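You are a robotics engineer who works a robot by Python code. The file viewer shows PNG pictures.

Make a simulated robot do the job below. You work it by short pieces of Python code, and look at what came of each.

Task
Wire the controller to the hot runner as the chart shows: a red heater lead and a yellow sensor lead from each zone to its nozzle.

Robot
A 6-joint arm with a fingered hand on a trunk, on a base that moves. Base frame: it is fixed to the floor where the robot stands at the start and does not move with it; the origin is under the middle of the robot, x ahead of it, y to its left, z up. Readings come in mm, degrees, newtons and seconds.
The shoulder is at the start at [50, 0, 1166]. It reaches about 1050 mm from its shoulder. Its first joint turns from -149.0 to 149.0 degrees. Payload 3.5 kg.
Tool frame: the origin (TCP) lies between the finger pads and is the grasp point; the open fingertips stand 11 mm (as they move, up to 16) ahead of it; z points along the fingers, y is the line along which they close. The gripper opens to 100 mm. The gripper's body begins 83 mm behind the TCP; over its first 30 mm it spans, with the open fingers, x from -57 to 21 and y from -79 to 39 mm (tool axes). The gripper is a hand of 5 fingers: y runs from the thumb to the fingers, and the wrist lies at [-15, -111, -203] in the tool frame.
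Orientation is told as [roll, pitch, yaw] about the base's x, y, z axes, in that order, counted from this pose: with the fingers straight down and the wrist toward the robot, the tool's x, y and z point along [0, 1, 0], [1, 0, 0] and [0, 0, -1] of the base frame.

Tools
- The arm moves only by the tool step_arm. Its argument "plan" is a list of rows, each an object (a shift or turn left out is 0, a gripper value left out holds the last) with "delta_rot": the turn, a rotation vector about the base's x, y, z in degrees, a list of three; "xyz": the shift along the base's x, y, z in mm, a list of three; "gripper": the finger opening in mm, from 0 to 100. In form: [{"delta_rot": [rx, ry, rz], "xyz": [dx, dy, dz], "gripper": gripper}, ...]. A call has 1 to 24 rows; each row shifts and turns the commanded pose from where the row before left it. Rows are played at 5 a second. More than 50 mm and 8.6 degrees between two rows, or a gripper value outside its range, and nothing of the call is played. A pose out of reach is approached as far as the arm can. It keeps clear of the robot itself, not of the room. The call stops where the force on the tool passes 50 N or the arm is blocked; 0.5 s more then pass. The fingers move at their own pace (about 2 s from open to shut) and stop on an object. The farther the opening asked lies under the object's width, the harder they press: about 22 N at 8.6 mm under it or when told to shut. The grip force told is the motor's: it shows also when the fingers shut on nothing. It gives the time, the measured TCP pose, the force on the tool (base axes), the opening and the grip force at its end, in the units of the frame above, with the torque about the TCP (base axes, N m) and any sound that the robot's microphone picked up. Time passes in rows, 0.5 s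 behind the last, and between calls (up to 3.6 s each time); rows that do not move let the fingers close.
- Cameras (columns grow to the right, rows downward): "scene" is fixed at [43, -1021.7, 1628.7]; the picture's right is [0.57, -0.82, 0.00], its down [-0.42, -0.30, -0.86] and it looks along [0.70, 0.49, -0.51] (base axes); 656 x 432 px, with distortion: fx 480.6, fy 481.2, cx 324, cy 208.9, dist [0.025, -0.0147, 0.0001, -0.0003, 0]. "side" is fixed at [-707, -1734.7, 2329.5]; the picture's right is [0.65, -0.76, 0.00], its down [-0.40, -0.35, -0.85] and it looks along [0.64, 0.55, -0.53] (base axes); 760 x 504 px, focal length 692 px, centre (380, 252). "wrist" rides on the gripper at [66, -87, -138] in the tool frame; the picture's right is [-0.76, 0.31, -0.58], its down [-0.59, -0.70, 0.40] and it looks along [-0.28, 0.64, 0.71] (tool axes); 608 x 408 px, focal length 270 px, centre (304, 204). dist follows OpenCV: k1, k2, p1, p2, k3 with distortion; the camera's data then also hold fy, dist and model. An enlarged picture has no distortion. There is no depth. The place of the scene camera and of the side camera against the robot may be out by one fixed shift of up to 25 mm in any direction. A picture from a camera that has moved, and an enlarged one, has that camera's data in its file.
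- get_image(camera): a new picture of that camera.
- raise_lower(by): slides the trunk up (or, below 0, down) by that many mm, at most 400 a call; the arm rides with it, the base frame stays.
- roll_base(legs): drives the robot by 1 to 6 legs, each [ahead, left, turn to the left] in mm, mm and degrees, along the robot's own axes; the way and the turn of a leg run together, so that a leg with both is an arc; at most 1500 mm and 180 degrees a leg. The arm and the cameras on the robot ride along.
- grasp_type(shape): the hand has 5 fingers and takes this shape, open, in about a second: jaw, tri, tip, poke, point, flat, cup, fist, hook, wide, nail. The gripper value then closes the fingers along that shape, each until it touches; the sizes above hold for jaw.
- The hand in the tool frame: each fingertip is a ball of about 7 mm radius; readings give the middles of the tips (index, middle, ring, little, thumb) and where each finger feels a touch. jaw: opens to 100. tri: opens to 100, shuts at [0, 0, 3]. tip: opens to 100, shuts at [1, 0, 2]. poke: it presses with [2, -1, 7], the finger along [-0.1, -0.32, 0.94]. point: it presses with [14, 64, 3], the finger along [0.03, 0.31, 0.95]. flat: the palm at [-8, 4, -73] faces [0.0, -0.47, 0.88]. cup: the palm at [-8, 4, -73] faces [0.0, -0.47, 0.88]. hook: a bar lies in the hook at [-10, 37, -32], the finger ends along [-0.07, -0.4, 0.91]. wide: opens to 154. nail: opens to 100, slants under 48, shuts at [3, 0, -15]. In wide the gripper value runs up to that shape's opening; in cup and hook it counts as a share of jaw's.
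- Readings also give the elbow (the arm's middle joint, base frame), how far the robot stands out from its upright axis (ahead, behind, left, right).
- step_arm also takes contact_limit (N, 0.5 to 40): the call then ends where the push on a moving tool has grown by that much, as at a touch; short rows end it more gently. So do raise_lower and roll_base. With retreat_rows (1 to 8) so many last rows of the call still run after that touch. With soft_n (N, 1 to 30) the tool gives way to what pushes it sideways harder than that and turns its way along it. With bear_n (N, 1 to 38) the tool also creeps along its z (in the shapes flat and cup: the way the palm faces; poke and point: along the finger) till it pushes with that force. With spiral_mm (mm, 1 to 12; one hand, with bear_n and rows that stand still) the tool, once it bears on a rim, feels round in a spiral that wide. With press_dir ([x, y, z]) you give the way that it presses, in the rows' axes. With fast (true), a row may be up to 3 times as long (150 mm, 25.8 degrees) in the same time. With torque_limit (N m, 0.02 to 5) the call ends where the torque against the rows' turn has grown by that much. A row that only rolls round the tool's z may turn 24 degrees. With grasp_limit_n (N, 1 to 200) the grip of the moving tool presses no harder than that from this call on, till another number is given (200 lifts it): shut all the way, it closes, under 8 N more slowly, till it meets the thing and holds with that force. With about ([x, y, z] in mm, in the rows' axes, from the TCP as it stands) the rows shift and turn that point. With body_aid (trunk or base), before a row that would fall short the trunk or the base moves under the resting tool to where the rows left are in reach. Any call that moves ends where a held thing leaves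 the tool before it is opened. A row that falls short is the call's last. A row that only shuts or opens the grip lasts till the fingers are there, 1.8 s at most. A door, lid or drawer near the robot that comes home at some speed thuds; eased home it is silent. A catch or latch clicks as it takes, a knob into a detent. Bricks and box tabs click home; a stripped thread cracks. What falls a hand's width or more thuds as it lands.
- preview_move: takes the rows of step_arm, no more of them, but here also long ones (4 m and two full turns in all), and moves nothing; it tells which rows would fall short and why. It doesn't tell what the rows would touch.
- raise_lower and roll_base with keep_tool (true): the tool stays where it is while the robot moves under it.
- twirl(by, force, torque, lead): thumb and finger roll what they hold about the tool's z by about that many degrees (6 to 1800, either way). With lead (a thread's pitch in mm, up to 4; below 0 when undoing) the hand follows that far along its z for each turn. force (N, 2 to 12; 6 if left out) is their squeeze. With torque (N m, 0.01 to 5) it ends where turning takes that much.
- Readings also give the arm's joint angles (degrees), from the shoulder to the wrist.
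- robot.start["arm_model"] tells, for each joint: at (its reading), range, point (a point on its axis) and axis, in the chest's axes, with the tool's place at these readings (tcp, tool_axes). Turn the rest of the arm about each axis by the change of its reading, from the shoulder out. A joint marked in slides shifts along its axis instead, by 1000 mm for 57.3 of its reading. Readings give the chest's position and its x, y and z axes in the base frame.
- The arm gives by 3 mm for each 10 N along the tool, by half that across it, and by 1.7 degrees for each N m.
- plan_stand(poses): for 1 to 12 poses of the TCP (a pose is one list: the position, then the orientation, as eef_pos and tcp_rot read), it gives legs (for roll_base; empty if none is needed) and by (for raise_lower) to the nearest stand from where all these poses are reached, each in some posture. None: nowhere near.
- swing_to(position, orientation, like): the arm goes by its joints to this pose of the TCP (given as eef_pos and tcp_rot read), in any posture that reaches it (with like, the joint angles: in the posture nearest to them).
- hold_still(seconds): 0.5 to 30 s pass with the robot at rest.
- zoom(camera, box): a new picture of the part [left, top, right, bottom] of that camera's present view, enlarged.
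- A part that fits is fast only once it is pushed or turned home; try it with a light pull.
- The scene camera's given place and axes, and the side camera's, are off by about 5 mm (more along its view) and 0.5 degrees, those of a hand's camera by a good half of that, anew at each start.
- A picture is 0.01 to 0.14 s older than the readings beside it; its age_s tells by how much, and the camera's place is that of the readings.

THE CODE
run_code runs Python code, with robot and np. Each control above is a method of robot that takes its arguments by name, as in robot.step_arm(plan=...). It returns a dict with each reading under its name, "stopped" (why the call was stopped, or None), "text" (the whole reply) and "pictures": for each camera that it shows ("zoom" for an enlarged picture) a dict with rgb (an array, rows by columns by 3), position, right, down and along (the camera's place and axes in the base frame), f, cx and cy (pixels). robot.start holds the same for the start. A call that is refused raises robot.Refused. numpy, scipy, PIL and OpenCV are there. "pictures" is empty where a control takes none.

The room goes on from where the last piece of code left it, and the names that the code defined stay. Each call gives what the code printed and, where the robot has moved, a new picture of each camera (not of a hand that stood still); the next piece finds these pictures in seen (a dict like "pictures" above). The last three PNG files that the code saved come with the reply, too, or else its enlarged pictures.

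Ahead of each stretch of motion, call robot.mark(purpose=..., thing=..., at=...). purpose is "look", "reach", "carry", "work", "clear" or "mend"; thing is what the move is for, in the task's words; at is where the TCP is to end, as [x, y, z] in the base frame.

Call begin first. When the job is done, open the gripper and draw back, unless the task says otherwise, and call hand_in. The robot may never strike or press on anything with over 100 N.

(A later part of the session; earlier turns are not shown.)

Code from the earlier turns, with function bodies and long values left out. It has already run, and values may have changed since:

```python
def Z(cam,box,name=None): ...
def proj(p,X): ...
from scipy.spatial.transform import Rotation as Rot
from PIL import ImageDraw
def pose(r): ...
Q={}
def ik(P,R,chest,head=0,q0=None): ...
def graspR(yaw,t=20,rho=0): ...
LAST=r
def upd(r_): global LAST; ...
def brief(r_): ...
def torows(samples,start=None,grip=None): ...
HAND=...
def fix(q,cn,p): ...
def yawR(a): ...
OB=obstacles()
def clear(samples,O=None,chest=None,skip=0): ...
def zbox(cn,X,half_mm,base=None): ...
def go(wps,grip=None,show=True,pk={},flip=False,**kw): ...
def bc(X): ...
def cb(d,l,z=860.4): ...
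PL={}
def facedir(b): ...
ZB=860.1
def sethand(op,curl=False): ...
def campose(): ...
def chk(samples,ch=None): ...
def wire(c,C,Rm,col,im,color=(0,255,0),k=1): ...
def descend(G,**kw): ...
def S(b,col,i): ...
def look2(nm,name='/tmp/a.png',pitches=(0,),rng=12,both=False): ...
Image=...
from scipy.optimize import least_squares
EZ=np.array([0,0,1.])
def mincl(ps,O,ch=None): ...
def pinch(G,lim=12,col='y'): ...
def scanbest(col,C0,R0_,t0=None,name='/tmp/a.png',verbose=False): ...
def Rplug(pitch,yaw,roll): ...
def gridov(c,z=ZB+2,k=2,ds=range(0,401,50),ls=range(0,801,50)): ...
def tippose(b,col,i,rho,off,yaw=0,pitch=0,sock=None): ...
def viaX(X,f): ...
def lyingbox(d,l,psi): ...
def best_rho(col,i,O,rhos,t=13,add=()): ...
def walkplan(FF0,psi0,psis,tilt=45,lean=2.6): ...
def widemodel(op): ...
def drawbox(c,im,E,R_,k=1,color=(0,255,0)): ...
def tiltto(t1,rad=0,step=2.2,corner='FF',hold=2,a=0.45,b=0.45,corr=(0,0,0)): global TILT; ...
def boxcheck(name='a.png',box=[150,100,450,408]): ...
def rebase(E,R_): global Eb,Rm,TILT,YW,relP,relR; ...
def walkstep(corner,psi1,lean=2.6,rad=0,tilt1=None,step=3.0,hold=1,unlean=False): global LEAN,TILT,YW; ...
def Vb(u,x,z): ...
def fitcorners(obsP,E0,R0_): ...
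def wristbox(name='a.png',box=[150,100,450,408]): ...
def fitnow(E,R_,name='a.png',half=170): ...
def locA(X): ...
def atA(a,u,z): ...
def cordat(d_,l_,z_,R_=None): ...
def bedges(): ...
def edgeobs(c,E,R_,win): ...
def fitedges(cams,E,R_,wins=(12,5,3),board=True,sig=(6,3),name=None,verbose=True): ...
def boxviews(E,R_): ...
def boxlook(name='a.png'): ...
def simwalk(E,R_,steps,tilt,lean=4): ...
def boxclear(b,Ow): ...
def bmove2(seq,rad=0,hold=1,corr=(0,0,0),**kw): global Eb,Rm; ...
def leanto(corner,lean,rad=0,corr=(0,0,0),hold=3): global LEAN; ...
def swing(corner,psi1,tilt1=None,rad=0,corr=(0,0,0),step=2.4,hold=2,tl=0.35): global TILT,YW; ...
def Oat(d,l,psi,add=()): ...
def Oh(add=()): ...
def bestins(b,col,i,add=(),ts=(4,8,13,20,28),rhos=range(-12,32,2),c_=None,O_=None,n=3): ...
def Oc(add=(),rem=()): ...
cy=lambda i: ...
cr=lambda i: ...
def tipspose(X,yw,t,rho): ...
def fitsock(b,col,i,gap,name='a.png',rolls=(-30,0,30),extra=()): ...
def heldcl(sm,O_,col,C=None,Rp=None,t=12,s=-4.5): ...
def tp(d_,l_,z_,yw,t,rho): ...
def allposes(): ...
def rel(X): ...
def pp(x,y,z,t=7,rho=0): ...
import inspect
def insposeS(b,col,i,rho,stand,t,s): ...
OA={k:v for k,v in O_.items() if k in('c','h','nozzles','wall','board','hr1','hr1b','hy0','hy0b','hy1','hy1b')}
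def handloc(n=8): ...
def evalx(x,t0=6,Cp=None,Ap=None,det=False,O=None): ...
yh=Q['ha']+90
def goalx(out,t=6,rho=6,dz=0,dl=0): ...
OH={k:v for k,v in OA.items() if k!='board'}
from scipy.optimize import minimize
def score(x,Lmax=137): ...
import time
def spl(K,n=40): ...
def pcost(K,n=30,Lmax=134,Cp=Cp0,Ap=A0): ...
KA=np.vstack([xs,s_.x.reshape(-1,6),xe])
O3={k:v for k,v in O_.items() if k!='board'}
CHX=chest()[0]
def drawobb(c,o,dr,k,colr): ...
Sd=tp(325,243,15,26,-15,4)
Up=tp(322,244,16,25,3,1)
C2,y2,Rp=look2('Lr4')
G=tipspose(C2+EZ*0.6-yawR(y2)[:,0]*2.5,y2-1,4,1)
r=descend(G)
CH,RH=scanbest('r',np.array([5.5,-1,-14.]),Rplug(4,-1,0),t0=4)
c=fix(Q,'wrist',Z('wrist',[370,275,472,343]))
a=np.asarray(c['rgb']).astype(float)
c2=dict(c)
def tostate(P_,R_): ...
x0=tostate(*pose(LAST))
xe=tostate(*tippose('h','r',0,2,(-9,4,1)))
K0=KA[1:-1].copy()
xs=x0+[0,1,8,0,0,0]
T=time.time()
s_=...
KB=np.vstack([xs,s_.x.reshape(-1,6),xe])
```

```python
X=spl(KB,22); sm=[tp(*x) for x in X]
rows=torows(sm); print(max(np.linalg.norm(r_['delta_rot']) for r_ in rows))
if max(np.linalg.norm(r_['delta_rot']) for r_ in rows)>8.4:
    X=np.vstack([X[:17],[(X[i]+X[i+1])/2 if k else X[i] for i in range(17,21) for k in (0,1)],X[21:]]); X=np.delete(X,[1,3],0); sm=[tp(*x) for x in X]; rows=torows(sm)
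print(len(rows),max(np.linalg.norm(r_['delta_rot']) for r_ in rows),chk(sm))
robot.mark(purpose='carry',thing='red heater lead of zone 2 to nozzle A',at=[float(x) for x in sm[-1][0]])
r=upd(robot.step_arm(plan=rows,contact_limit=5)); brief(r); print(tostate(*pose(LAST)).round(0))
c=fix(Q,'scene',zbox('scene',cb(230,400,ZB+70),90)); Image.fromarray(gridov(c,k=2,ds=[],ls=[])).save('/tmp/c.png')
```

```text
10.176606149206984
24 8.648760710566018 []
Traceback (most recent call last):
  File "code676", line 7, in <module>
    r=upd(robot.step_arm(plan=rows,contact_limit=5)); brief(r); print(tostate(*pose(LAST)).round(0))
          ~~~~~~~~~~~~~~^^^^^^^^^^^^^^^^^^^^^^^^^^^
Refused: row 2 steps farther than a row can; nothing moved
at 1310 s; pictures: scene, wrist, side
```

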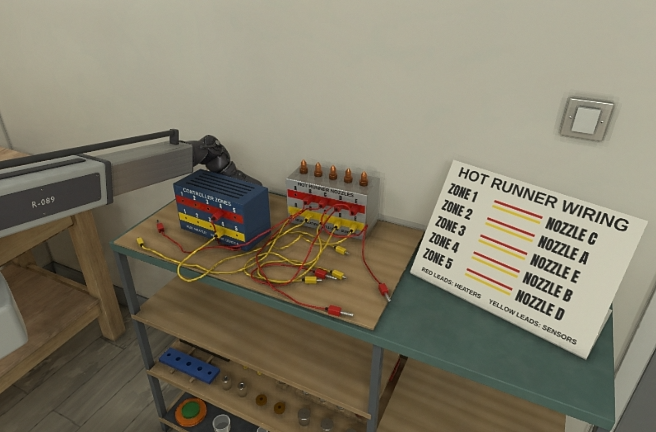

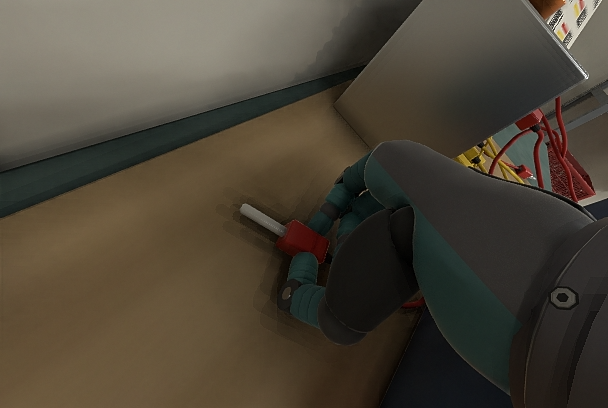

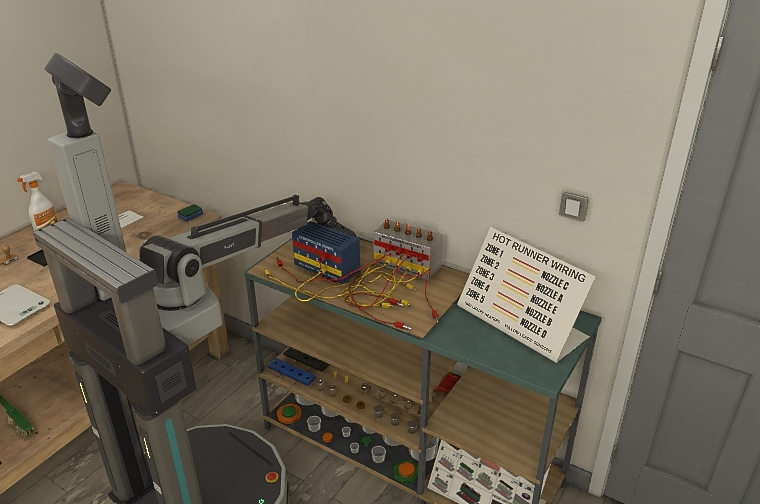

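```python
X=spl(KB,43); sm1=[tp(*x) for x in X[0:27:2]]; rows=torows(sm1); print(len(rows),max(np.linalg.norm(r_['delta_rot']) for r_ in rows))
r=upd(robot.step_arm(plan=rows,contact_limit=5)); brief(r); print(tostate(*pose(LAST)).round(0))
CH,RH=scanbest('r',CH,RH,t0=2.5)
c=fix(Q,'scene',zbox('scene',cb(250,380,ZB+100),70)); Image.fromarray(gridov(c,k=2,ds=[],ls=[])).save('/tmp/c.png')
print([ [v if isinstance(v,(str,int)) else float(v) for v in evalx(x,Cp=CH,Ap=RH[:,0],det=True)] for x in X[26::2]])
```

```text
14 4.333865822734677
stopped: None | t: 1317.8 | eef_pos: [911.2, -239.7, 972.6] | tcp_rot: [-24.9, -6.2, -79.4] | force: [0.5, 0.4, -1.5] | moment: [0.0, -0.01, 0.01] | grip_width: 7.8 | grasp_force: 21.7 | fingertips: [[3.1, 12.1, -13.9], [-8.4, -16.2, -49.1], [-23.0, -19.1, -54.6], [-32.2, -17.4, -63.4], [4.0, -12.8, -15.0]] | touch: [[3.7, 7.6, -14.5], None, None, None, [3.6, -7.8, -12.1]] | joint angles: [-2.9, 85.3, 0.0, 17.3, -46.6, -101.3, 72.7] | joints allow a turn about the tool's z of: [20.0, -130.0]
[259. 358. 124.  11. -25.  -6.]
in hand [  6.6   0.6 -10.9] [2.  1.9 1.5] [(353, 34)] cost 29.8 tips yaw 2.1 scores [46, 33, 34, 15, -3, -9, -12, -11, -13]
[[11.4, 'h', 4, 98.8, 131, 8], [10.7, 'c', 'p0', 93.2, 131, 7], [8.7, 'h', 'p9', 86.7, 130, 6], [10.1, 'h', 'p9', 81.7, 130, 5], [10.9, 'c', 1, 80.3, 129, 5], [12.0, 'c', 1, 82.3, 129, 8], [11.3, 'c', 1, 85.7, 129, 14], [8.5, 'c', 2, 87.3, 128, 23], [6.2, 'c', 2, 87.0, 129, 33]]
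at 1318 s; pictures: scene, wrist, side, a.png, c.png
```

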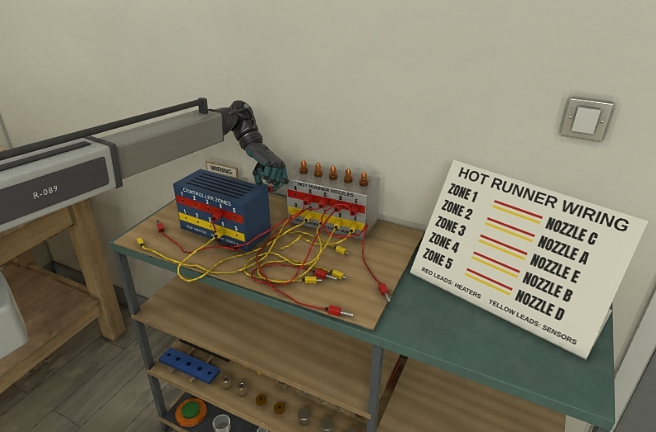

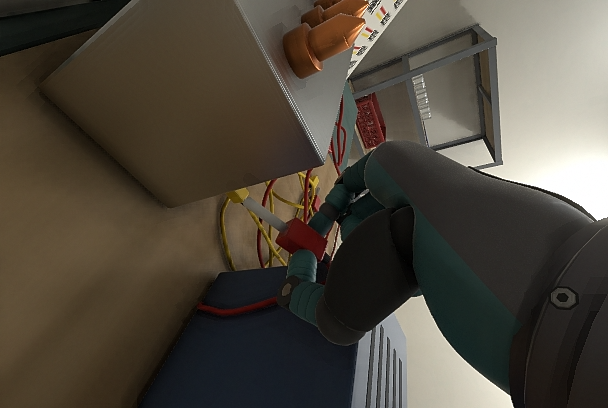

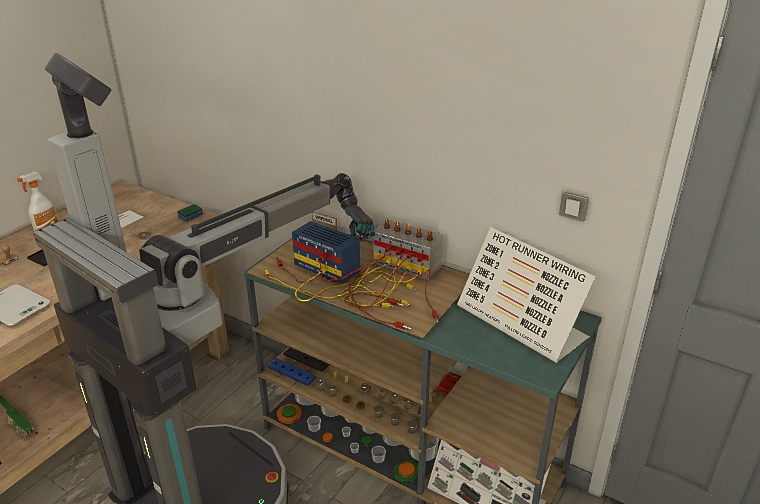

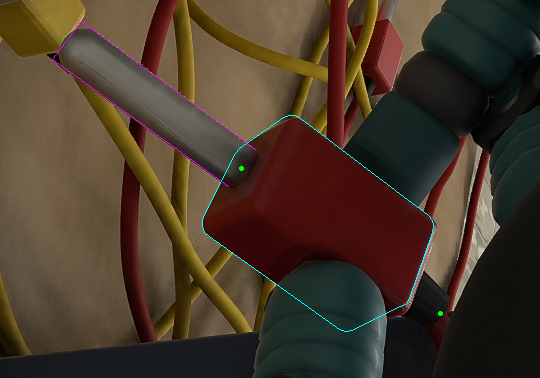

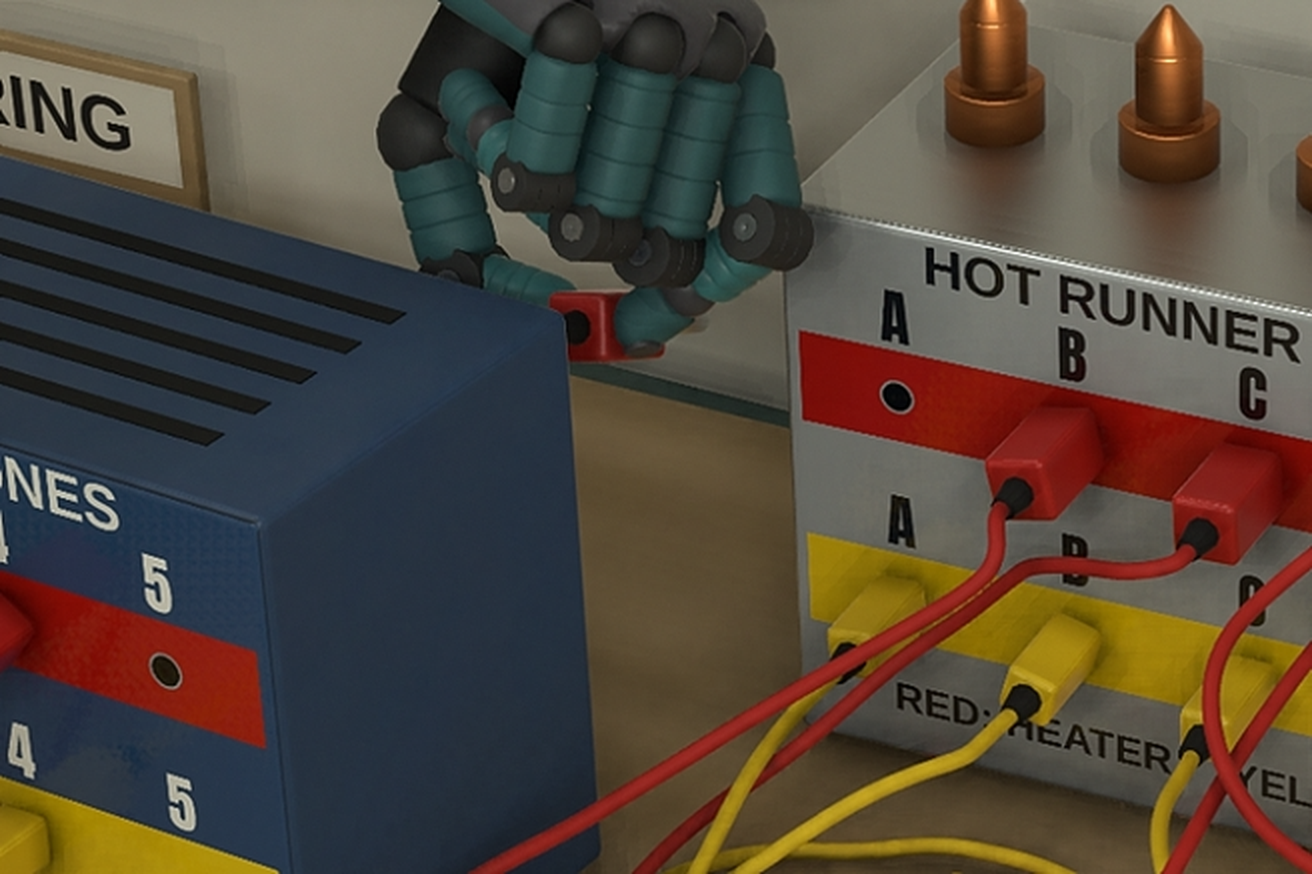

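```python
sm2=[tp(*x) for x in X[27:]]; rows=torows(sm2); print(len(rows),max(np.linalg.norm(r_['delta_rot']) for r_ in rows))
r=upd(robot.step_arm(plan=rows,contact_limit=5)); brief(r); print(tostate(*pose(LAST)).round(0))
CH,RH=scanbest('r',np.array([6.6,-0.8,-12.5]),Rplug(2,0,-2),t0=2.5,verbose=True)
c=fix(Q,'scene',zbox('scene',cb(250,410,ZB+90),60)); Image.fromarray(gridov(c,k=2,ds=[],ls=[])).save('/tmp/c.png')
```

```text
16 5.190440902569708
stopped: stopped in row 9: the force on the tool changed by as much as was asked; the commanded pose now lies on the row's line, as far along as the tool got | t: 1320.5 | eef_pos: [895.0, -279.4, 961.4] | tcp_rot: [-29.9, 3.9, -80.2] | force: [1.3, 0.4, 0.0] | moment: [-0.03, 0.01, -0.02] | grip_width: 7.7 | grasp_force: 21.7 | fingertips: [[3.1, 12.1, -13.9], [-8.4, -16.2, -49.1], [-23.0, -19.1, -54.6], [-32.2, -17.4, -63.4], [4.0, -12.8, -15.0]] | touch: [[4.0, 8.0, -13.3], None, None, None, [2.4, -8.2, -11.5]] | joint angles: [2.2, 85.4, 0.0, 17.6, -39.6, -102.8, 64.5] | joints allow a turn about the tool's z of: [10.0, -120.0] | stopped in row 9: the force on the tool changed by as much as was asked; the commanded pose now lies on the row's line, as far along as the tool got
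[238. 397. 112.  10. -30.   4.]
-12 [  7.3  -0.  -12.3] [-6.7 -4.4 -6.9] [(325, 26)] 56.5 33.7
-9 [  7.1   0.4 -11.6] [-4.3 -2.6 -4.9] [(349, 29)] 68.9 35.5
-6 [  6.8   0.9 -10.9] [-1.9 -0.8 -2.9] [(348, 30)] 53.1 14.7
-3 [  6.6   1.2 -10.5] [ 0.5  1.  -2. ] [(347, 31)] 38.8 -2.3
0 [  6.5   1.3 -10.4] [ 2.9  2.8 -1.2] [(349, 30)] 31.4 -10.4
3 [  6.6   1.2 -10.5] [ 5.2  4.5 -0.3] [(339, 28)] 27.0 -11.7
6 [  6.7   1.  -10.7] [ 7.6  6.3 -0.3] [(331, 28)] 37.7 4.1
9 [  6.9   0.8 -11.1] [10.   8.2 -1.4] [(322, 29)] 49.5 23.7
3 [  6.6   1.2 -10.5] [ 4.2  3.7 -0.8] [(349, 28)] 30.4 -10.7
in hand [  6.6   1.2 -10.5] [ 5.2  4.5 -0.3] [(339, 28)] cost 27.0 tips yaw 2.1 scores [34, 36, 15, -2, -10, -12, 4, 24, -11]
at 1321 s; pictures: scene, wrist, side, a.png, c.png
```

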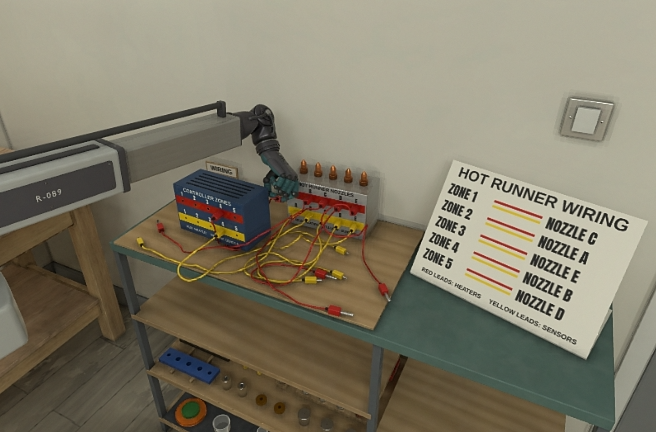

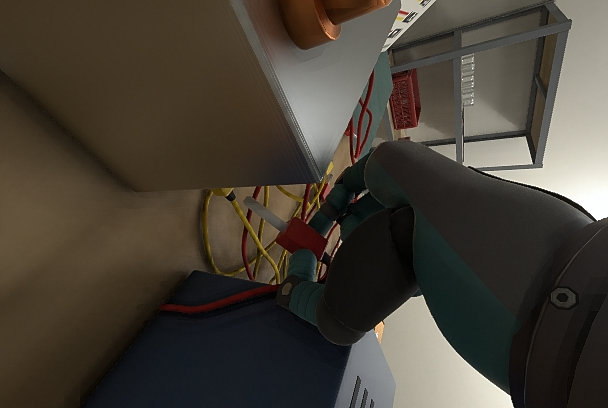

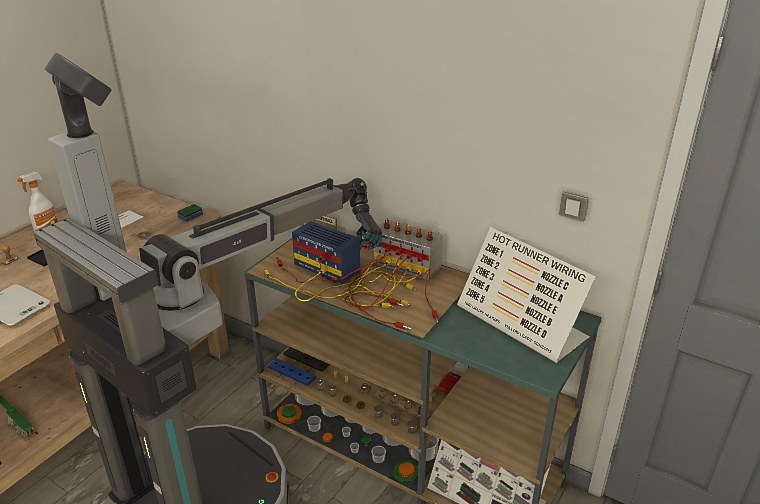

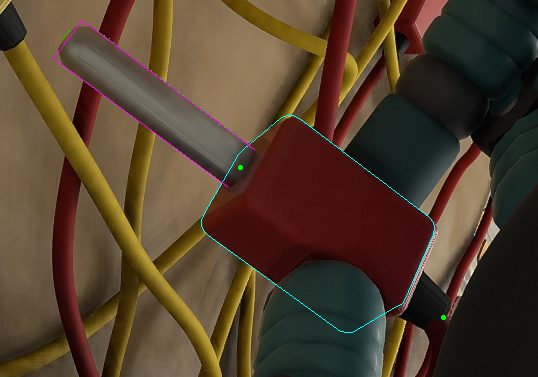

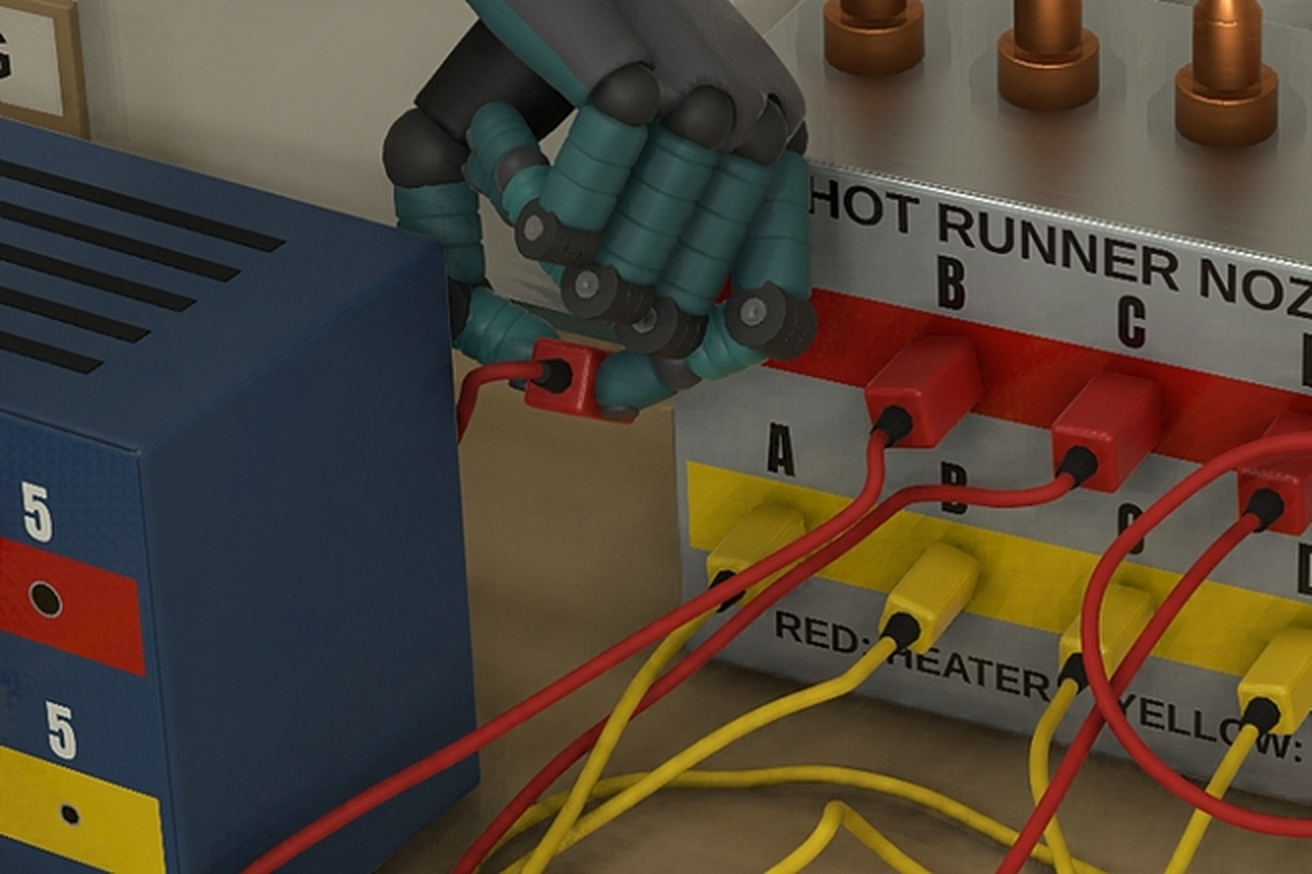

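```python
Pc,Rc,Pn,Rn=campose()
def drawhand(c,dr,k,P_,R_,ids=None):
    for j,(a_,b_,r_) in enumerate(HAND):
        if ids and j not in ids: continue
        for X_ in (P_+R_@np.array(a_),P_+R_@np.array(b_)):
            zz=(X_-c['position'])@c['along']
            if zz<20: continue
            u,v=proj(c,X_)*k; rr=r_*c['f']/zz*k; dr.ellipse([u-rr,v-rr,u+rr,v+rr],outline=(255,255,0))
ims=[]
for cn,half in (('scene',60),('side',90)):
    c=fix(Q,cn,zbox(cn,cb(235,380,ZB+150),half)); im=Image.fromarray(np.asarray(c['rgb'])).resize((c['rgb'].shape[1]*2,c['rgb'].shape[0]*2),Image.LANCZOS); dr=ImageDraw.Draw(im); drawobb(c,OB['c'],dr,2,(0,255,0)); drawobb(c,OB['h'],dr,2,(255,0,255)); drawhand(c,dr,2,Pc,Rc); im.save(f'/tmp/{cn}.png')
c=fix(Q,'wrist',Z('wrist',[180,180,440,380])); a=np.clip((np.asarray(c['rgb'])/255.)**0.6*255*1.2,0,255).astype(np.uint8); im=Image.fromarray(a).resize((1216,int(a.shape[0]*1216/a.shape[1])),Image.LANCZOS); k=1216/a.shape[1]; dr=ImageDraw.Draw(im); drawobb(c,OB['c'],dr,k,(0,255,0)); drawobb(c,OB['h'],dr,k,(255,0,255)); drawhand(c,dr,k,Pc,Rc,ids=(0,1,3)); im.save('/tmp/w.png')
print(clear([(Pc,Rc)],OH))
```

```text
{'c': (10.1, 0, 1), 'h': (14.9, 0, 11), 'nozzles': (33.0, 0, 11), 'hr1': (26.4, 0, 4), 'hr1b': (30.2, 0, 4)}
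at 1321 s; pictures: scene.png, side.png, w.png
```

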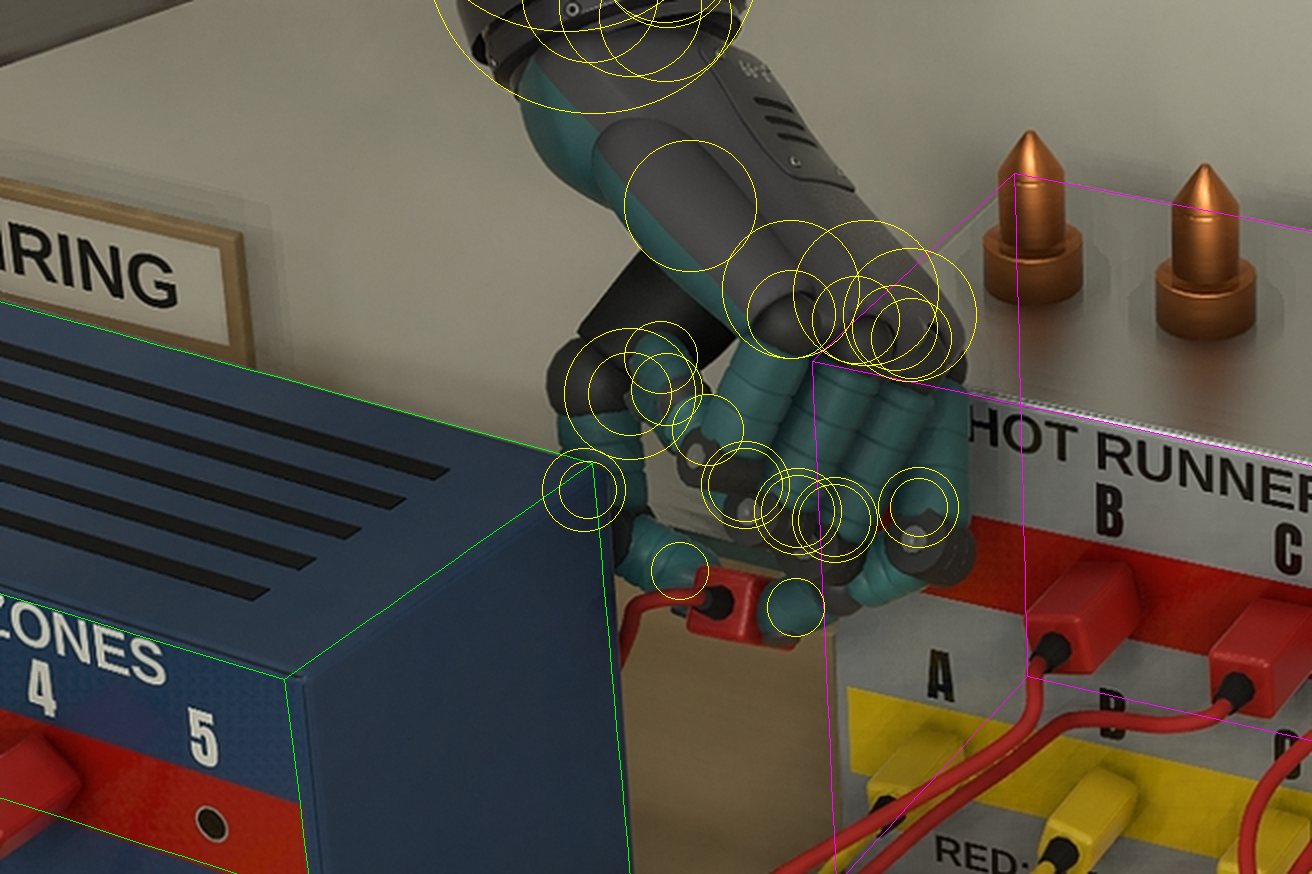

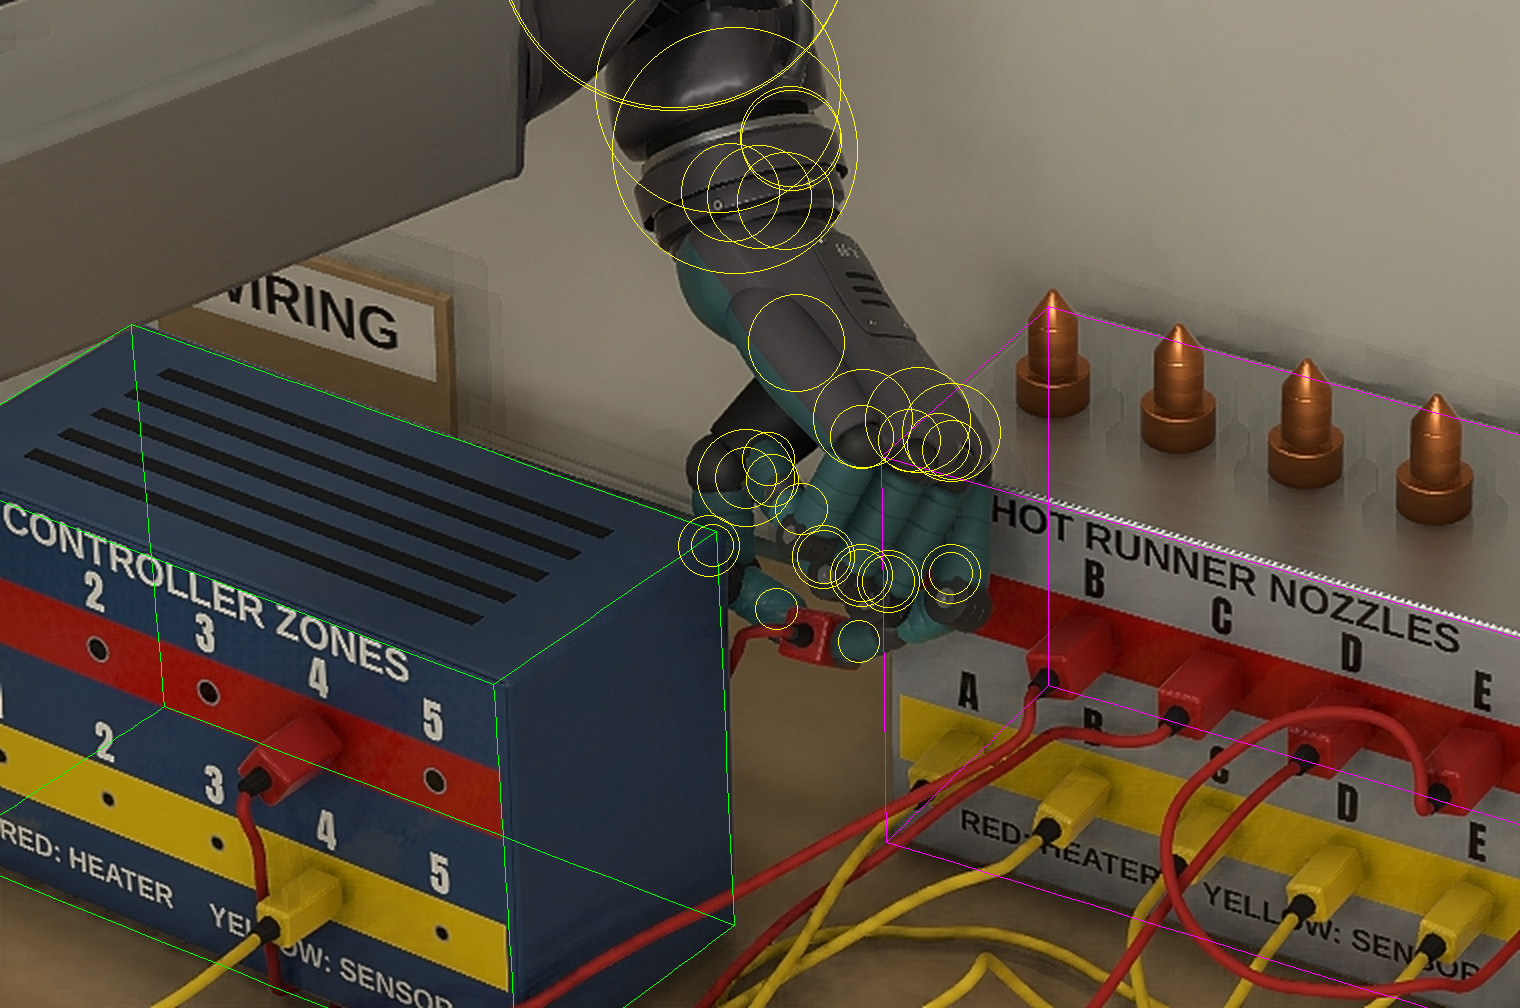

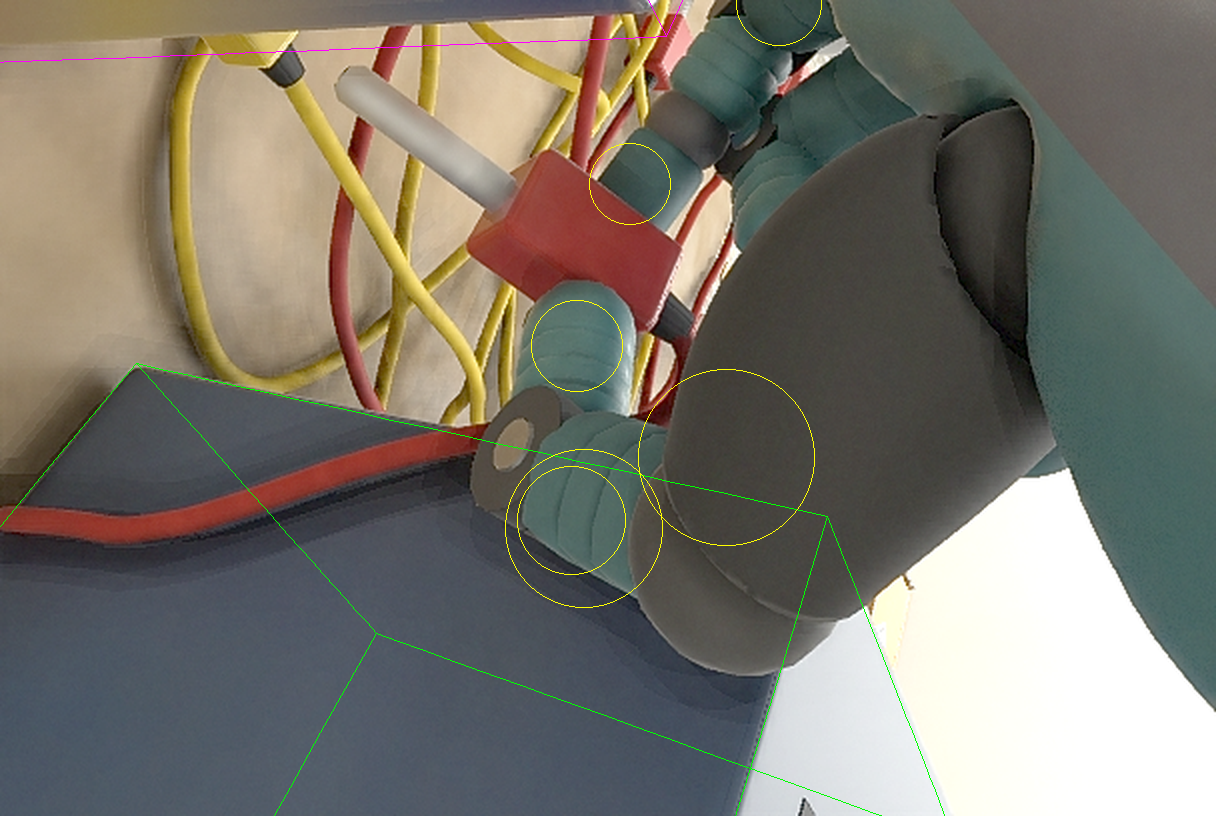

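```python
Cw=Pc+Rc@CH; Rw=Rc@RH
cw=fix(Q,'wrist',zbox('wrist',Cw+Rw[:,0]*10,32)); cs=fix(Q,'scene',zbox('scene',Cw,20))
im=Image.fromarray(np.asarray(cs['rgb'])); wire(cs,Cw,Rw,'r',im)
wire(cs,S('h','r',1)-facedir('h')*14,yawR(yh),'r',im)
im.resize((1312,874),Image.LANCZOS).save('/tmp/a.png')
im=Image.fromarray(np.asarray(cw['rgb'])); im.resize((1216,816),Image.LANCZOS).save('/tmp/b.png')
```

```text
at 1321 s; pictures: a.png, b.png
```

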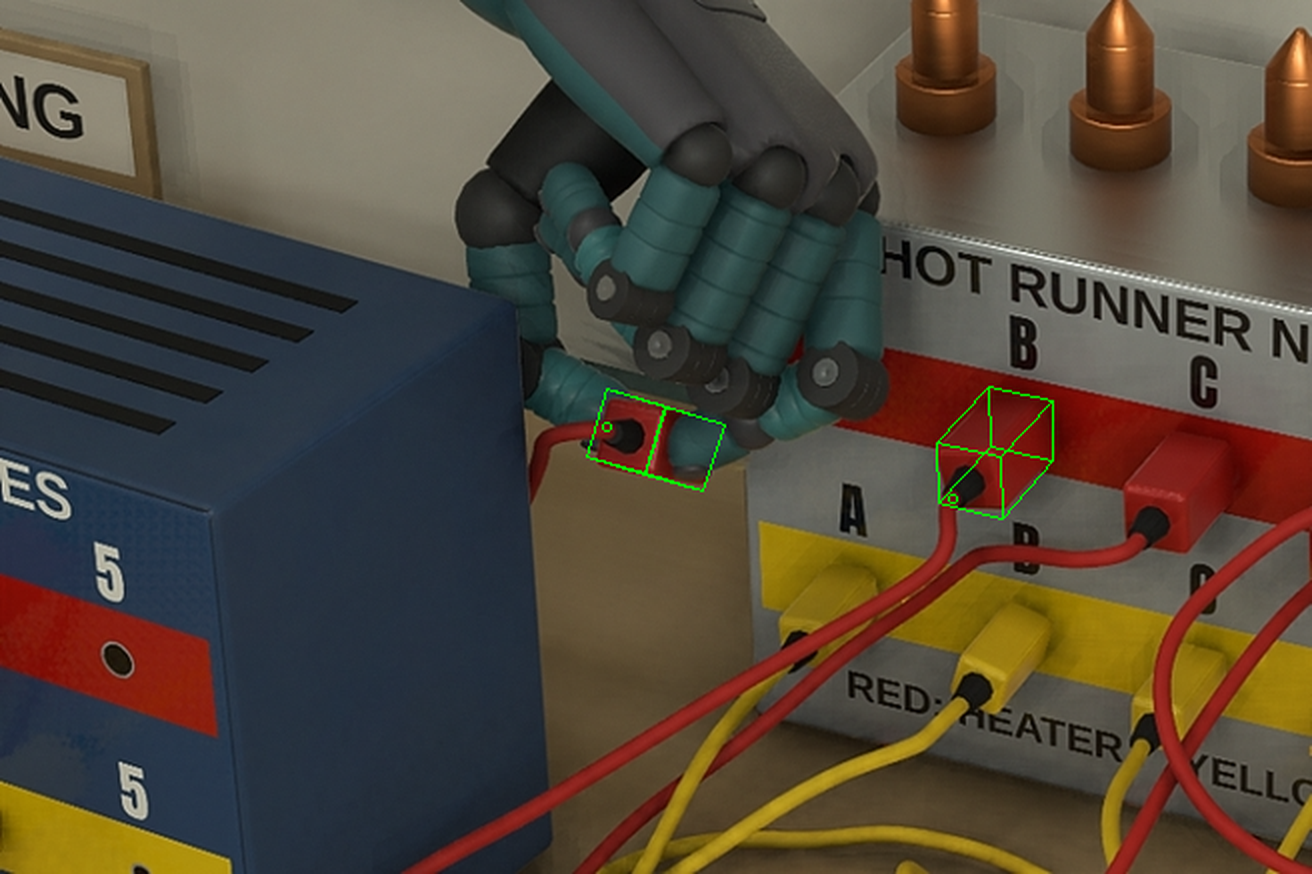

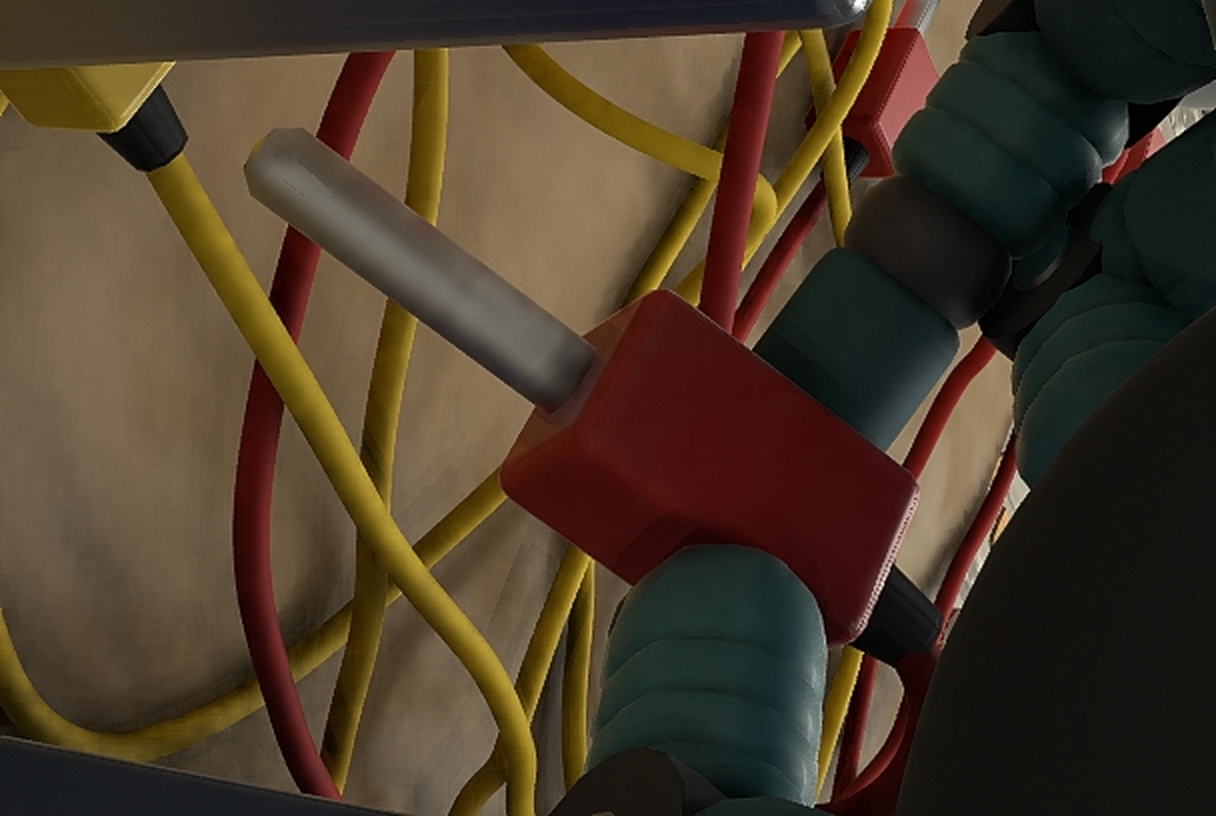

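```python
CH,RH=np.array([6.6,0.8,-11.0]),Rplug(3,2.8,-1)
dd=facedir('h'); Uh=yawR(Q['ha'])[:,0]
shh=np.array([1.93,1.7,0]); sockA=S('h','r',0)+shh
OA2={k:((o[0]+shh,o[1],o[2]) if k[0] in 'hn' else o) for k,o in OA.items()}
def ev(x): return [v if isinstance(v,(str,int)) else float(v) for v in evalx(x,Cp=CH,Ap=RH[:,0],det=True,O=OA2)]
for rho in (0,4,8):
  for yaw in (0,-3,-6):
    for a in (-7,-4):
      p=tippose('h','r',0,rho,(a,0,0),yaw=yaw,sock=sockA); print(rho,yaw,a,tostate(*p).round(0),ev(tostate(*p)),mincl([p],{'c':OB['c']},CHX))
```

```text
0 0 -7 [240. 419. 102.  14.   3.  -0.] [-0.6, 'c', 2, 89.2, 126, 36] (-0.6, 'c', 2)
0 0 -4 [243. 419. 102.  14.   3.  -0.] [1.8, 'c', 2, 89.2, 126, 36] (1.8, 'c', 2)
0 -3 -7 [240. 416. 102.  11.   3.  -0.] [-0.4, 'c', 2, 89.2, 124, 35] (-0.4, 'c', 2)
0 -3 -4 [243. 416. 102.  11.   3.  -0.] [2.1, 'h', 'p9', 89.2, 124, 34] (2.3, 'c', 2)
0 -6 -7 [240. 414. 102.   8.   3.  -0.] [0.6, 'c', 2, 89.2, 122, 34] (0.6, 'c', 2)
0 -6 -4 [243. 414. 102.   8.   3.  -0.] [2.1, 'h', 'p9', 89.2, 122, 33] (3.5, 'c', 2)
4 0 -7 [240. 419. 102.  14.   3.   4.] [1.4, 'c', 2, 89.2, 126, 35] (1.4, 'c', 2)
4 0 -4 [243. 419. 102.  14.   3.   4.] [2.1, 'h', 'p9', 89.2, 126, 35] (3.5, 'c', 2)
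4 -3 -7 [240. 417. 102.  11.   3.   4.] [0.9, 'c', 2, 89.2, 124, 34] (0.9, 'c', 2)
4 -3 -4 [243. 416. 102.  11.   3.   4.] [2.1, 'h', 'p9', 89.2, 124, 34] (3.4, 'c', 2)
4 -6 -7 [240. 414. 102.   8.   3.   4.] [1.3, 'c', 2, 89.2, 122, 33] (1.3, 'c', 2)
4 -6 -4 [243. 414. 102.   8.   3.   4.] [2.1, 'h', 'p9', 89.2, 122, 32] (4.1, 'c', 2)
8 0 -7 [240. 419. 102.  14.   3.   8.] [3.7, 'c', 2, 89.2, 126, 34] (3.7, 'c', 2)
8 0 -4 [243. 419. 102.  14.   3.   8.] [2.1, 'h', 'p9', 89.2, 126, 34] (5.6, 'c', 2)
8 -3 -7 [240. 417. 102.  11.   3.   8.] [2.7, 'c', 2, 89.2, 124, 34] (2.7, 'c', 2)
8 -3 -4 [243. 417. 102.  11.   3.   8.] [2.1, 'h', 'p9', 89.2, 124, 33] (5.0, 'c', 2)
8 -6 -7 [240. 414. 102.   8.   3.   8.] [2.5, 'c', 2, 89.2, 122, 33] (2.5, 'c', 2)
8 -6 -4 [243. 414. 102.   8.   3.   8.] [2.1, 'h', 'p9', 89.2, 122, 32] (5.1, 'c', 2)
at 1321 s; pictures: none, as the robot has not moved
```

```python
x0=tostate(*pose(LAST)); xe=tostate(*tippose('h','r',0,8,(-6.5,2.5,0.5),yaw=-3,sock=sockA))
K=np.array([x0,[238.5,406,108,5,-25,6],[238,413,105,2,-15,9],[239,417.5,103,6,-5,9],xe]); X=spl(K,14)
for x in X: print(x.round(0),ev(x))
sm=[tp(*x) for x in X[1:]]; assert not chk(sm) and min(ev(x)[0] for x in X)>3
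r=upd(robot.step_arm(plan=torows(sm),contact_limit=5)); brief(r); print(tostate(*pose(LAST)).round(0))
CH,RH=scanbest('r',CH,RH,t0=3,verbose=True)
c=fix(Q,'scene',zbox('scene',cb(250,410,ZB+100),50)); Image.fromarray(gridov(c,k=2,ds=[],ls=[])).save('/tmp/c.png')
```

```text
[238. 397. 112.  10. -30.   4.] [10.1, 'c', 1, 81.9, 131, 6]
[239. 400. 111.   8. -28.   5.] [11.3, 'c', 1, 81.3, 131, 6]
[239. 403. 109.   6. -27.   5.] [12.3, 'c', 1, 80.8, 130, 6]
[238. 406. 108.   5. -25.   6.] [13.1, 'c', 1, 80.8, 130, 7]
[238. 409. 107.   4. -22.   7.] [12.8, 'h', 'p9', 81.4, 129, 8]
[238. 410. 106.   3. -20.   8.] [12.2, 'h', 'p9', 82.4, 128, 10]
[238. 412. 105.   2. -17.   9.] [11.5, 'h', 'p9', 83.8, 128, 12]
[238. 414. 105.   2. -14.   9.] [10.7, 'h', 'p9', 85.3, 127, 15]
[238. 415. 104.   3. -11.   9.] [9.8, 'h', 'p9', 86.7, 127, 18]
[239. 416. 103.   4.  -8.   9.] [8.8, 'h', 'p9', 87.3, 126, 21]
[239. 417. 103.   6.  -5.   9.] [7.7, 'h', 'p9', 87.6, 126, 24]
[240. 418. 103.   8.  -2.   9.] [6.6, 'h', 'p9', 88.2, 126, 27]
[240. 419. 103.  10.   1.   8.] [5.6, 'h', 'p9', 88.9, 126, 30]
[241. 419. 103.  11.   3.   8.] [4.6, 'h', 'p9', 89.7, 126, 33]
stopped: stopped in row 13: the force on the tool changed by as much as was asked; the commanded pose now lies on the row's line, as far along as the tool got | t: 1324.0 | eef_pos: [909.2, -298.6, 947.9] | tcp_rot: [3.0, 7.8, -78.8] | force: [2.1, -0.1, 0.1] | moment: [0.02, 0.06, -0.05] | grip_width: 7.7 | grasp_force: 22.2 | fingertips: [[3.1, 12.1, -13.9], [-8.4, -16.2, -49.1], [-23.0, -19.1, -54.6], [-32.2, -17.4, -63.4], [3.0, -13.1, -15.0]] | touch: [[3.4, 8.8, -13.8], None, None, None, [1.3, -7.1, -12.1]] | joint angles: [7.0, 85.9, 0.0, 12.3, -27.7, -75.6, 78.0] | joints allow a turn about the tool's z of: [60.0, -180.0]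 | stopped in row 13: the force on the tool changed by as much as was asked; the commanded pose now lies on the row's line, as far along as the tool got
[242. 419. 102.  11.   3.   8.]
-12 [  8.7  -3.5 -16.7] [ -7.5 -10.5 -11.7] [(293, 36)] 27.5 24.8
-9 [  8.   -2.5 -15.2] [-5.  -8.8 -9.4] [(316, 36)] 32.3 15.9
-6 [  7.3  -1.6 -14. ] [-2.6 -7.  -6.9] [(334, 35)] 31.6 4.3
-3 [  6.9  -1.  -13.2] [-0.1 -5.3 -5.3] [(341, 36)] 23.3 -11.0
0 [  6.6  -0.7 -12.7] [ 2.3 -3.6 -4.4] [(343, 36)] 21.5 -17.1
3 [  6.5  -0.6 -12.5] [ 4.7 -1.9 -4.1] [(343, 37)] 30.8 -9.5
6 [  6.6  -0.9 -12.9] [ 7.2 -0.2 -4.7] [(339, 36)] 42.5 3.2
9 [  6.6  -1.1 -13.2] [ 9.6  1.5 -5.2] [(330, 36)] 52.7 17.3
0 [  6.6  -0.7 -12.7] [ 2.1 -3.8 -4.4] [(343, 36)] 21.3 -17.0
in hand [  6.6  -0.7 -12.7] [ 2.3 -3.6 -4.4] [(343, 36)] cost 21.5 tips yaw -0.2 scores [25, 16, 4, -11, -17, -9, 3, 17, -17]
at 1324 s; pictures: scene, wrist, side, a.png, c.png
```

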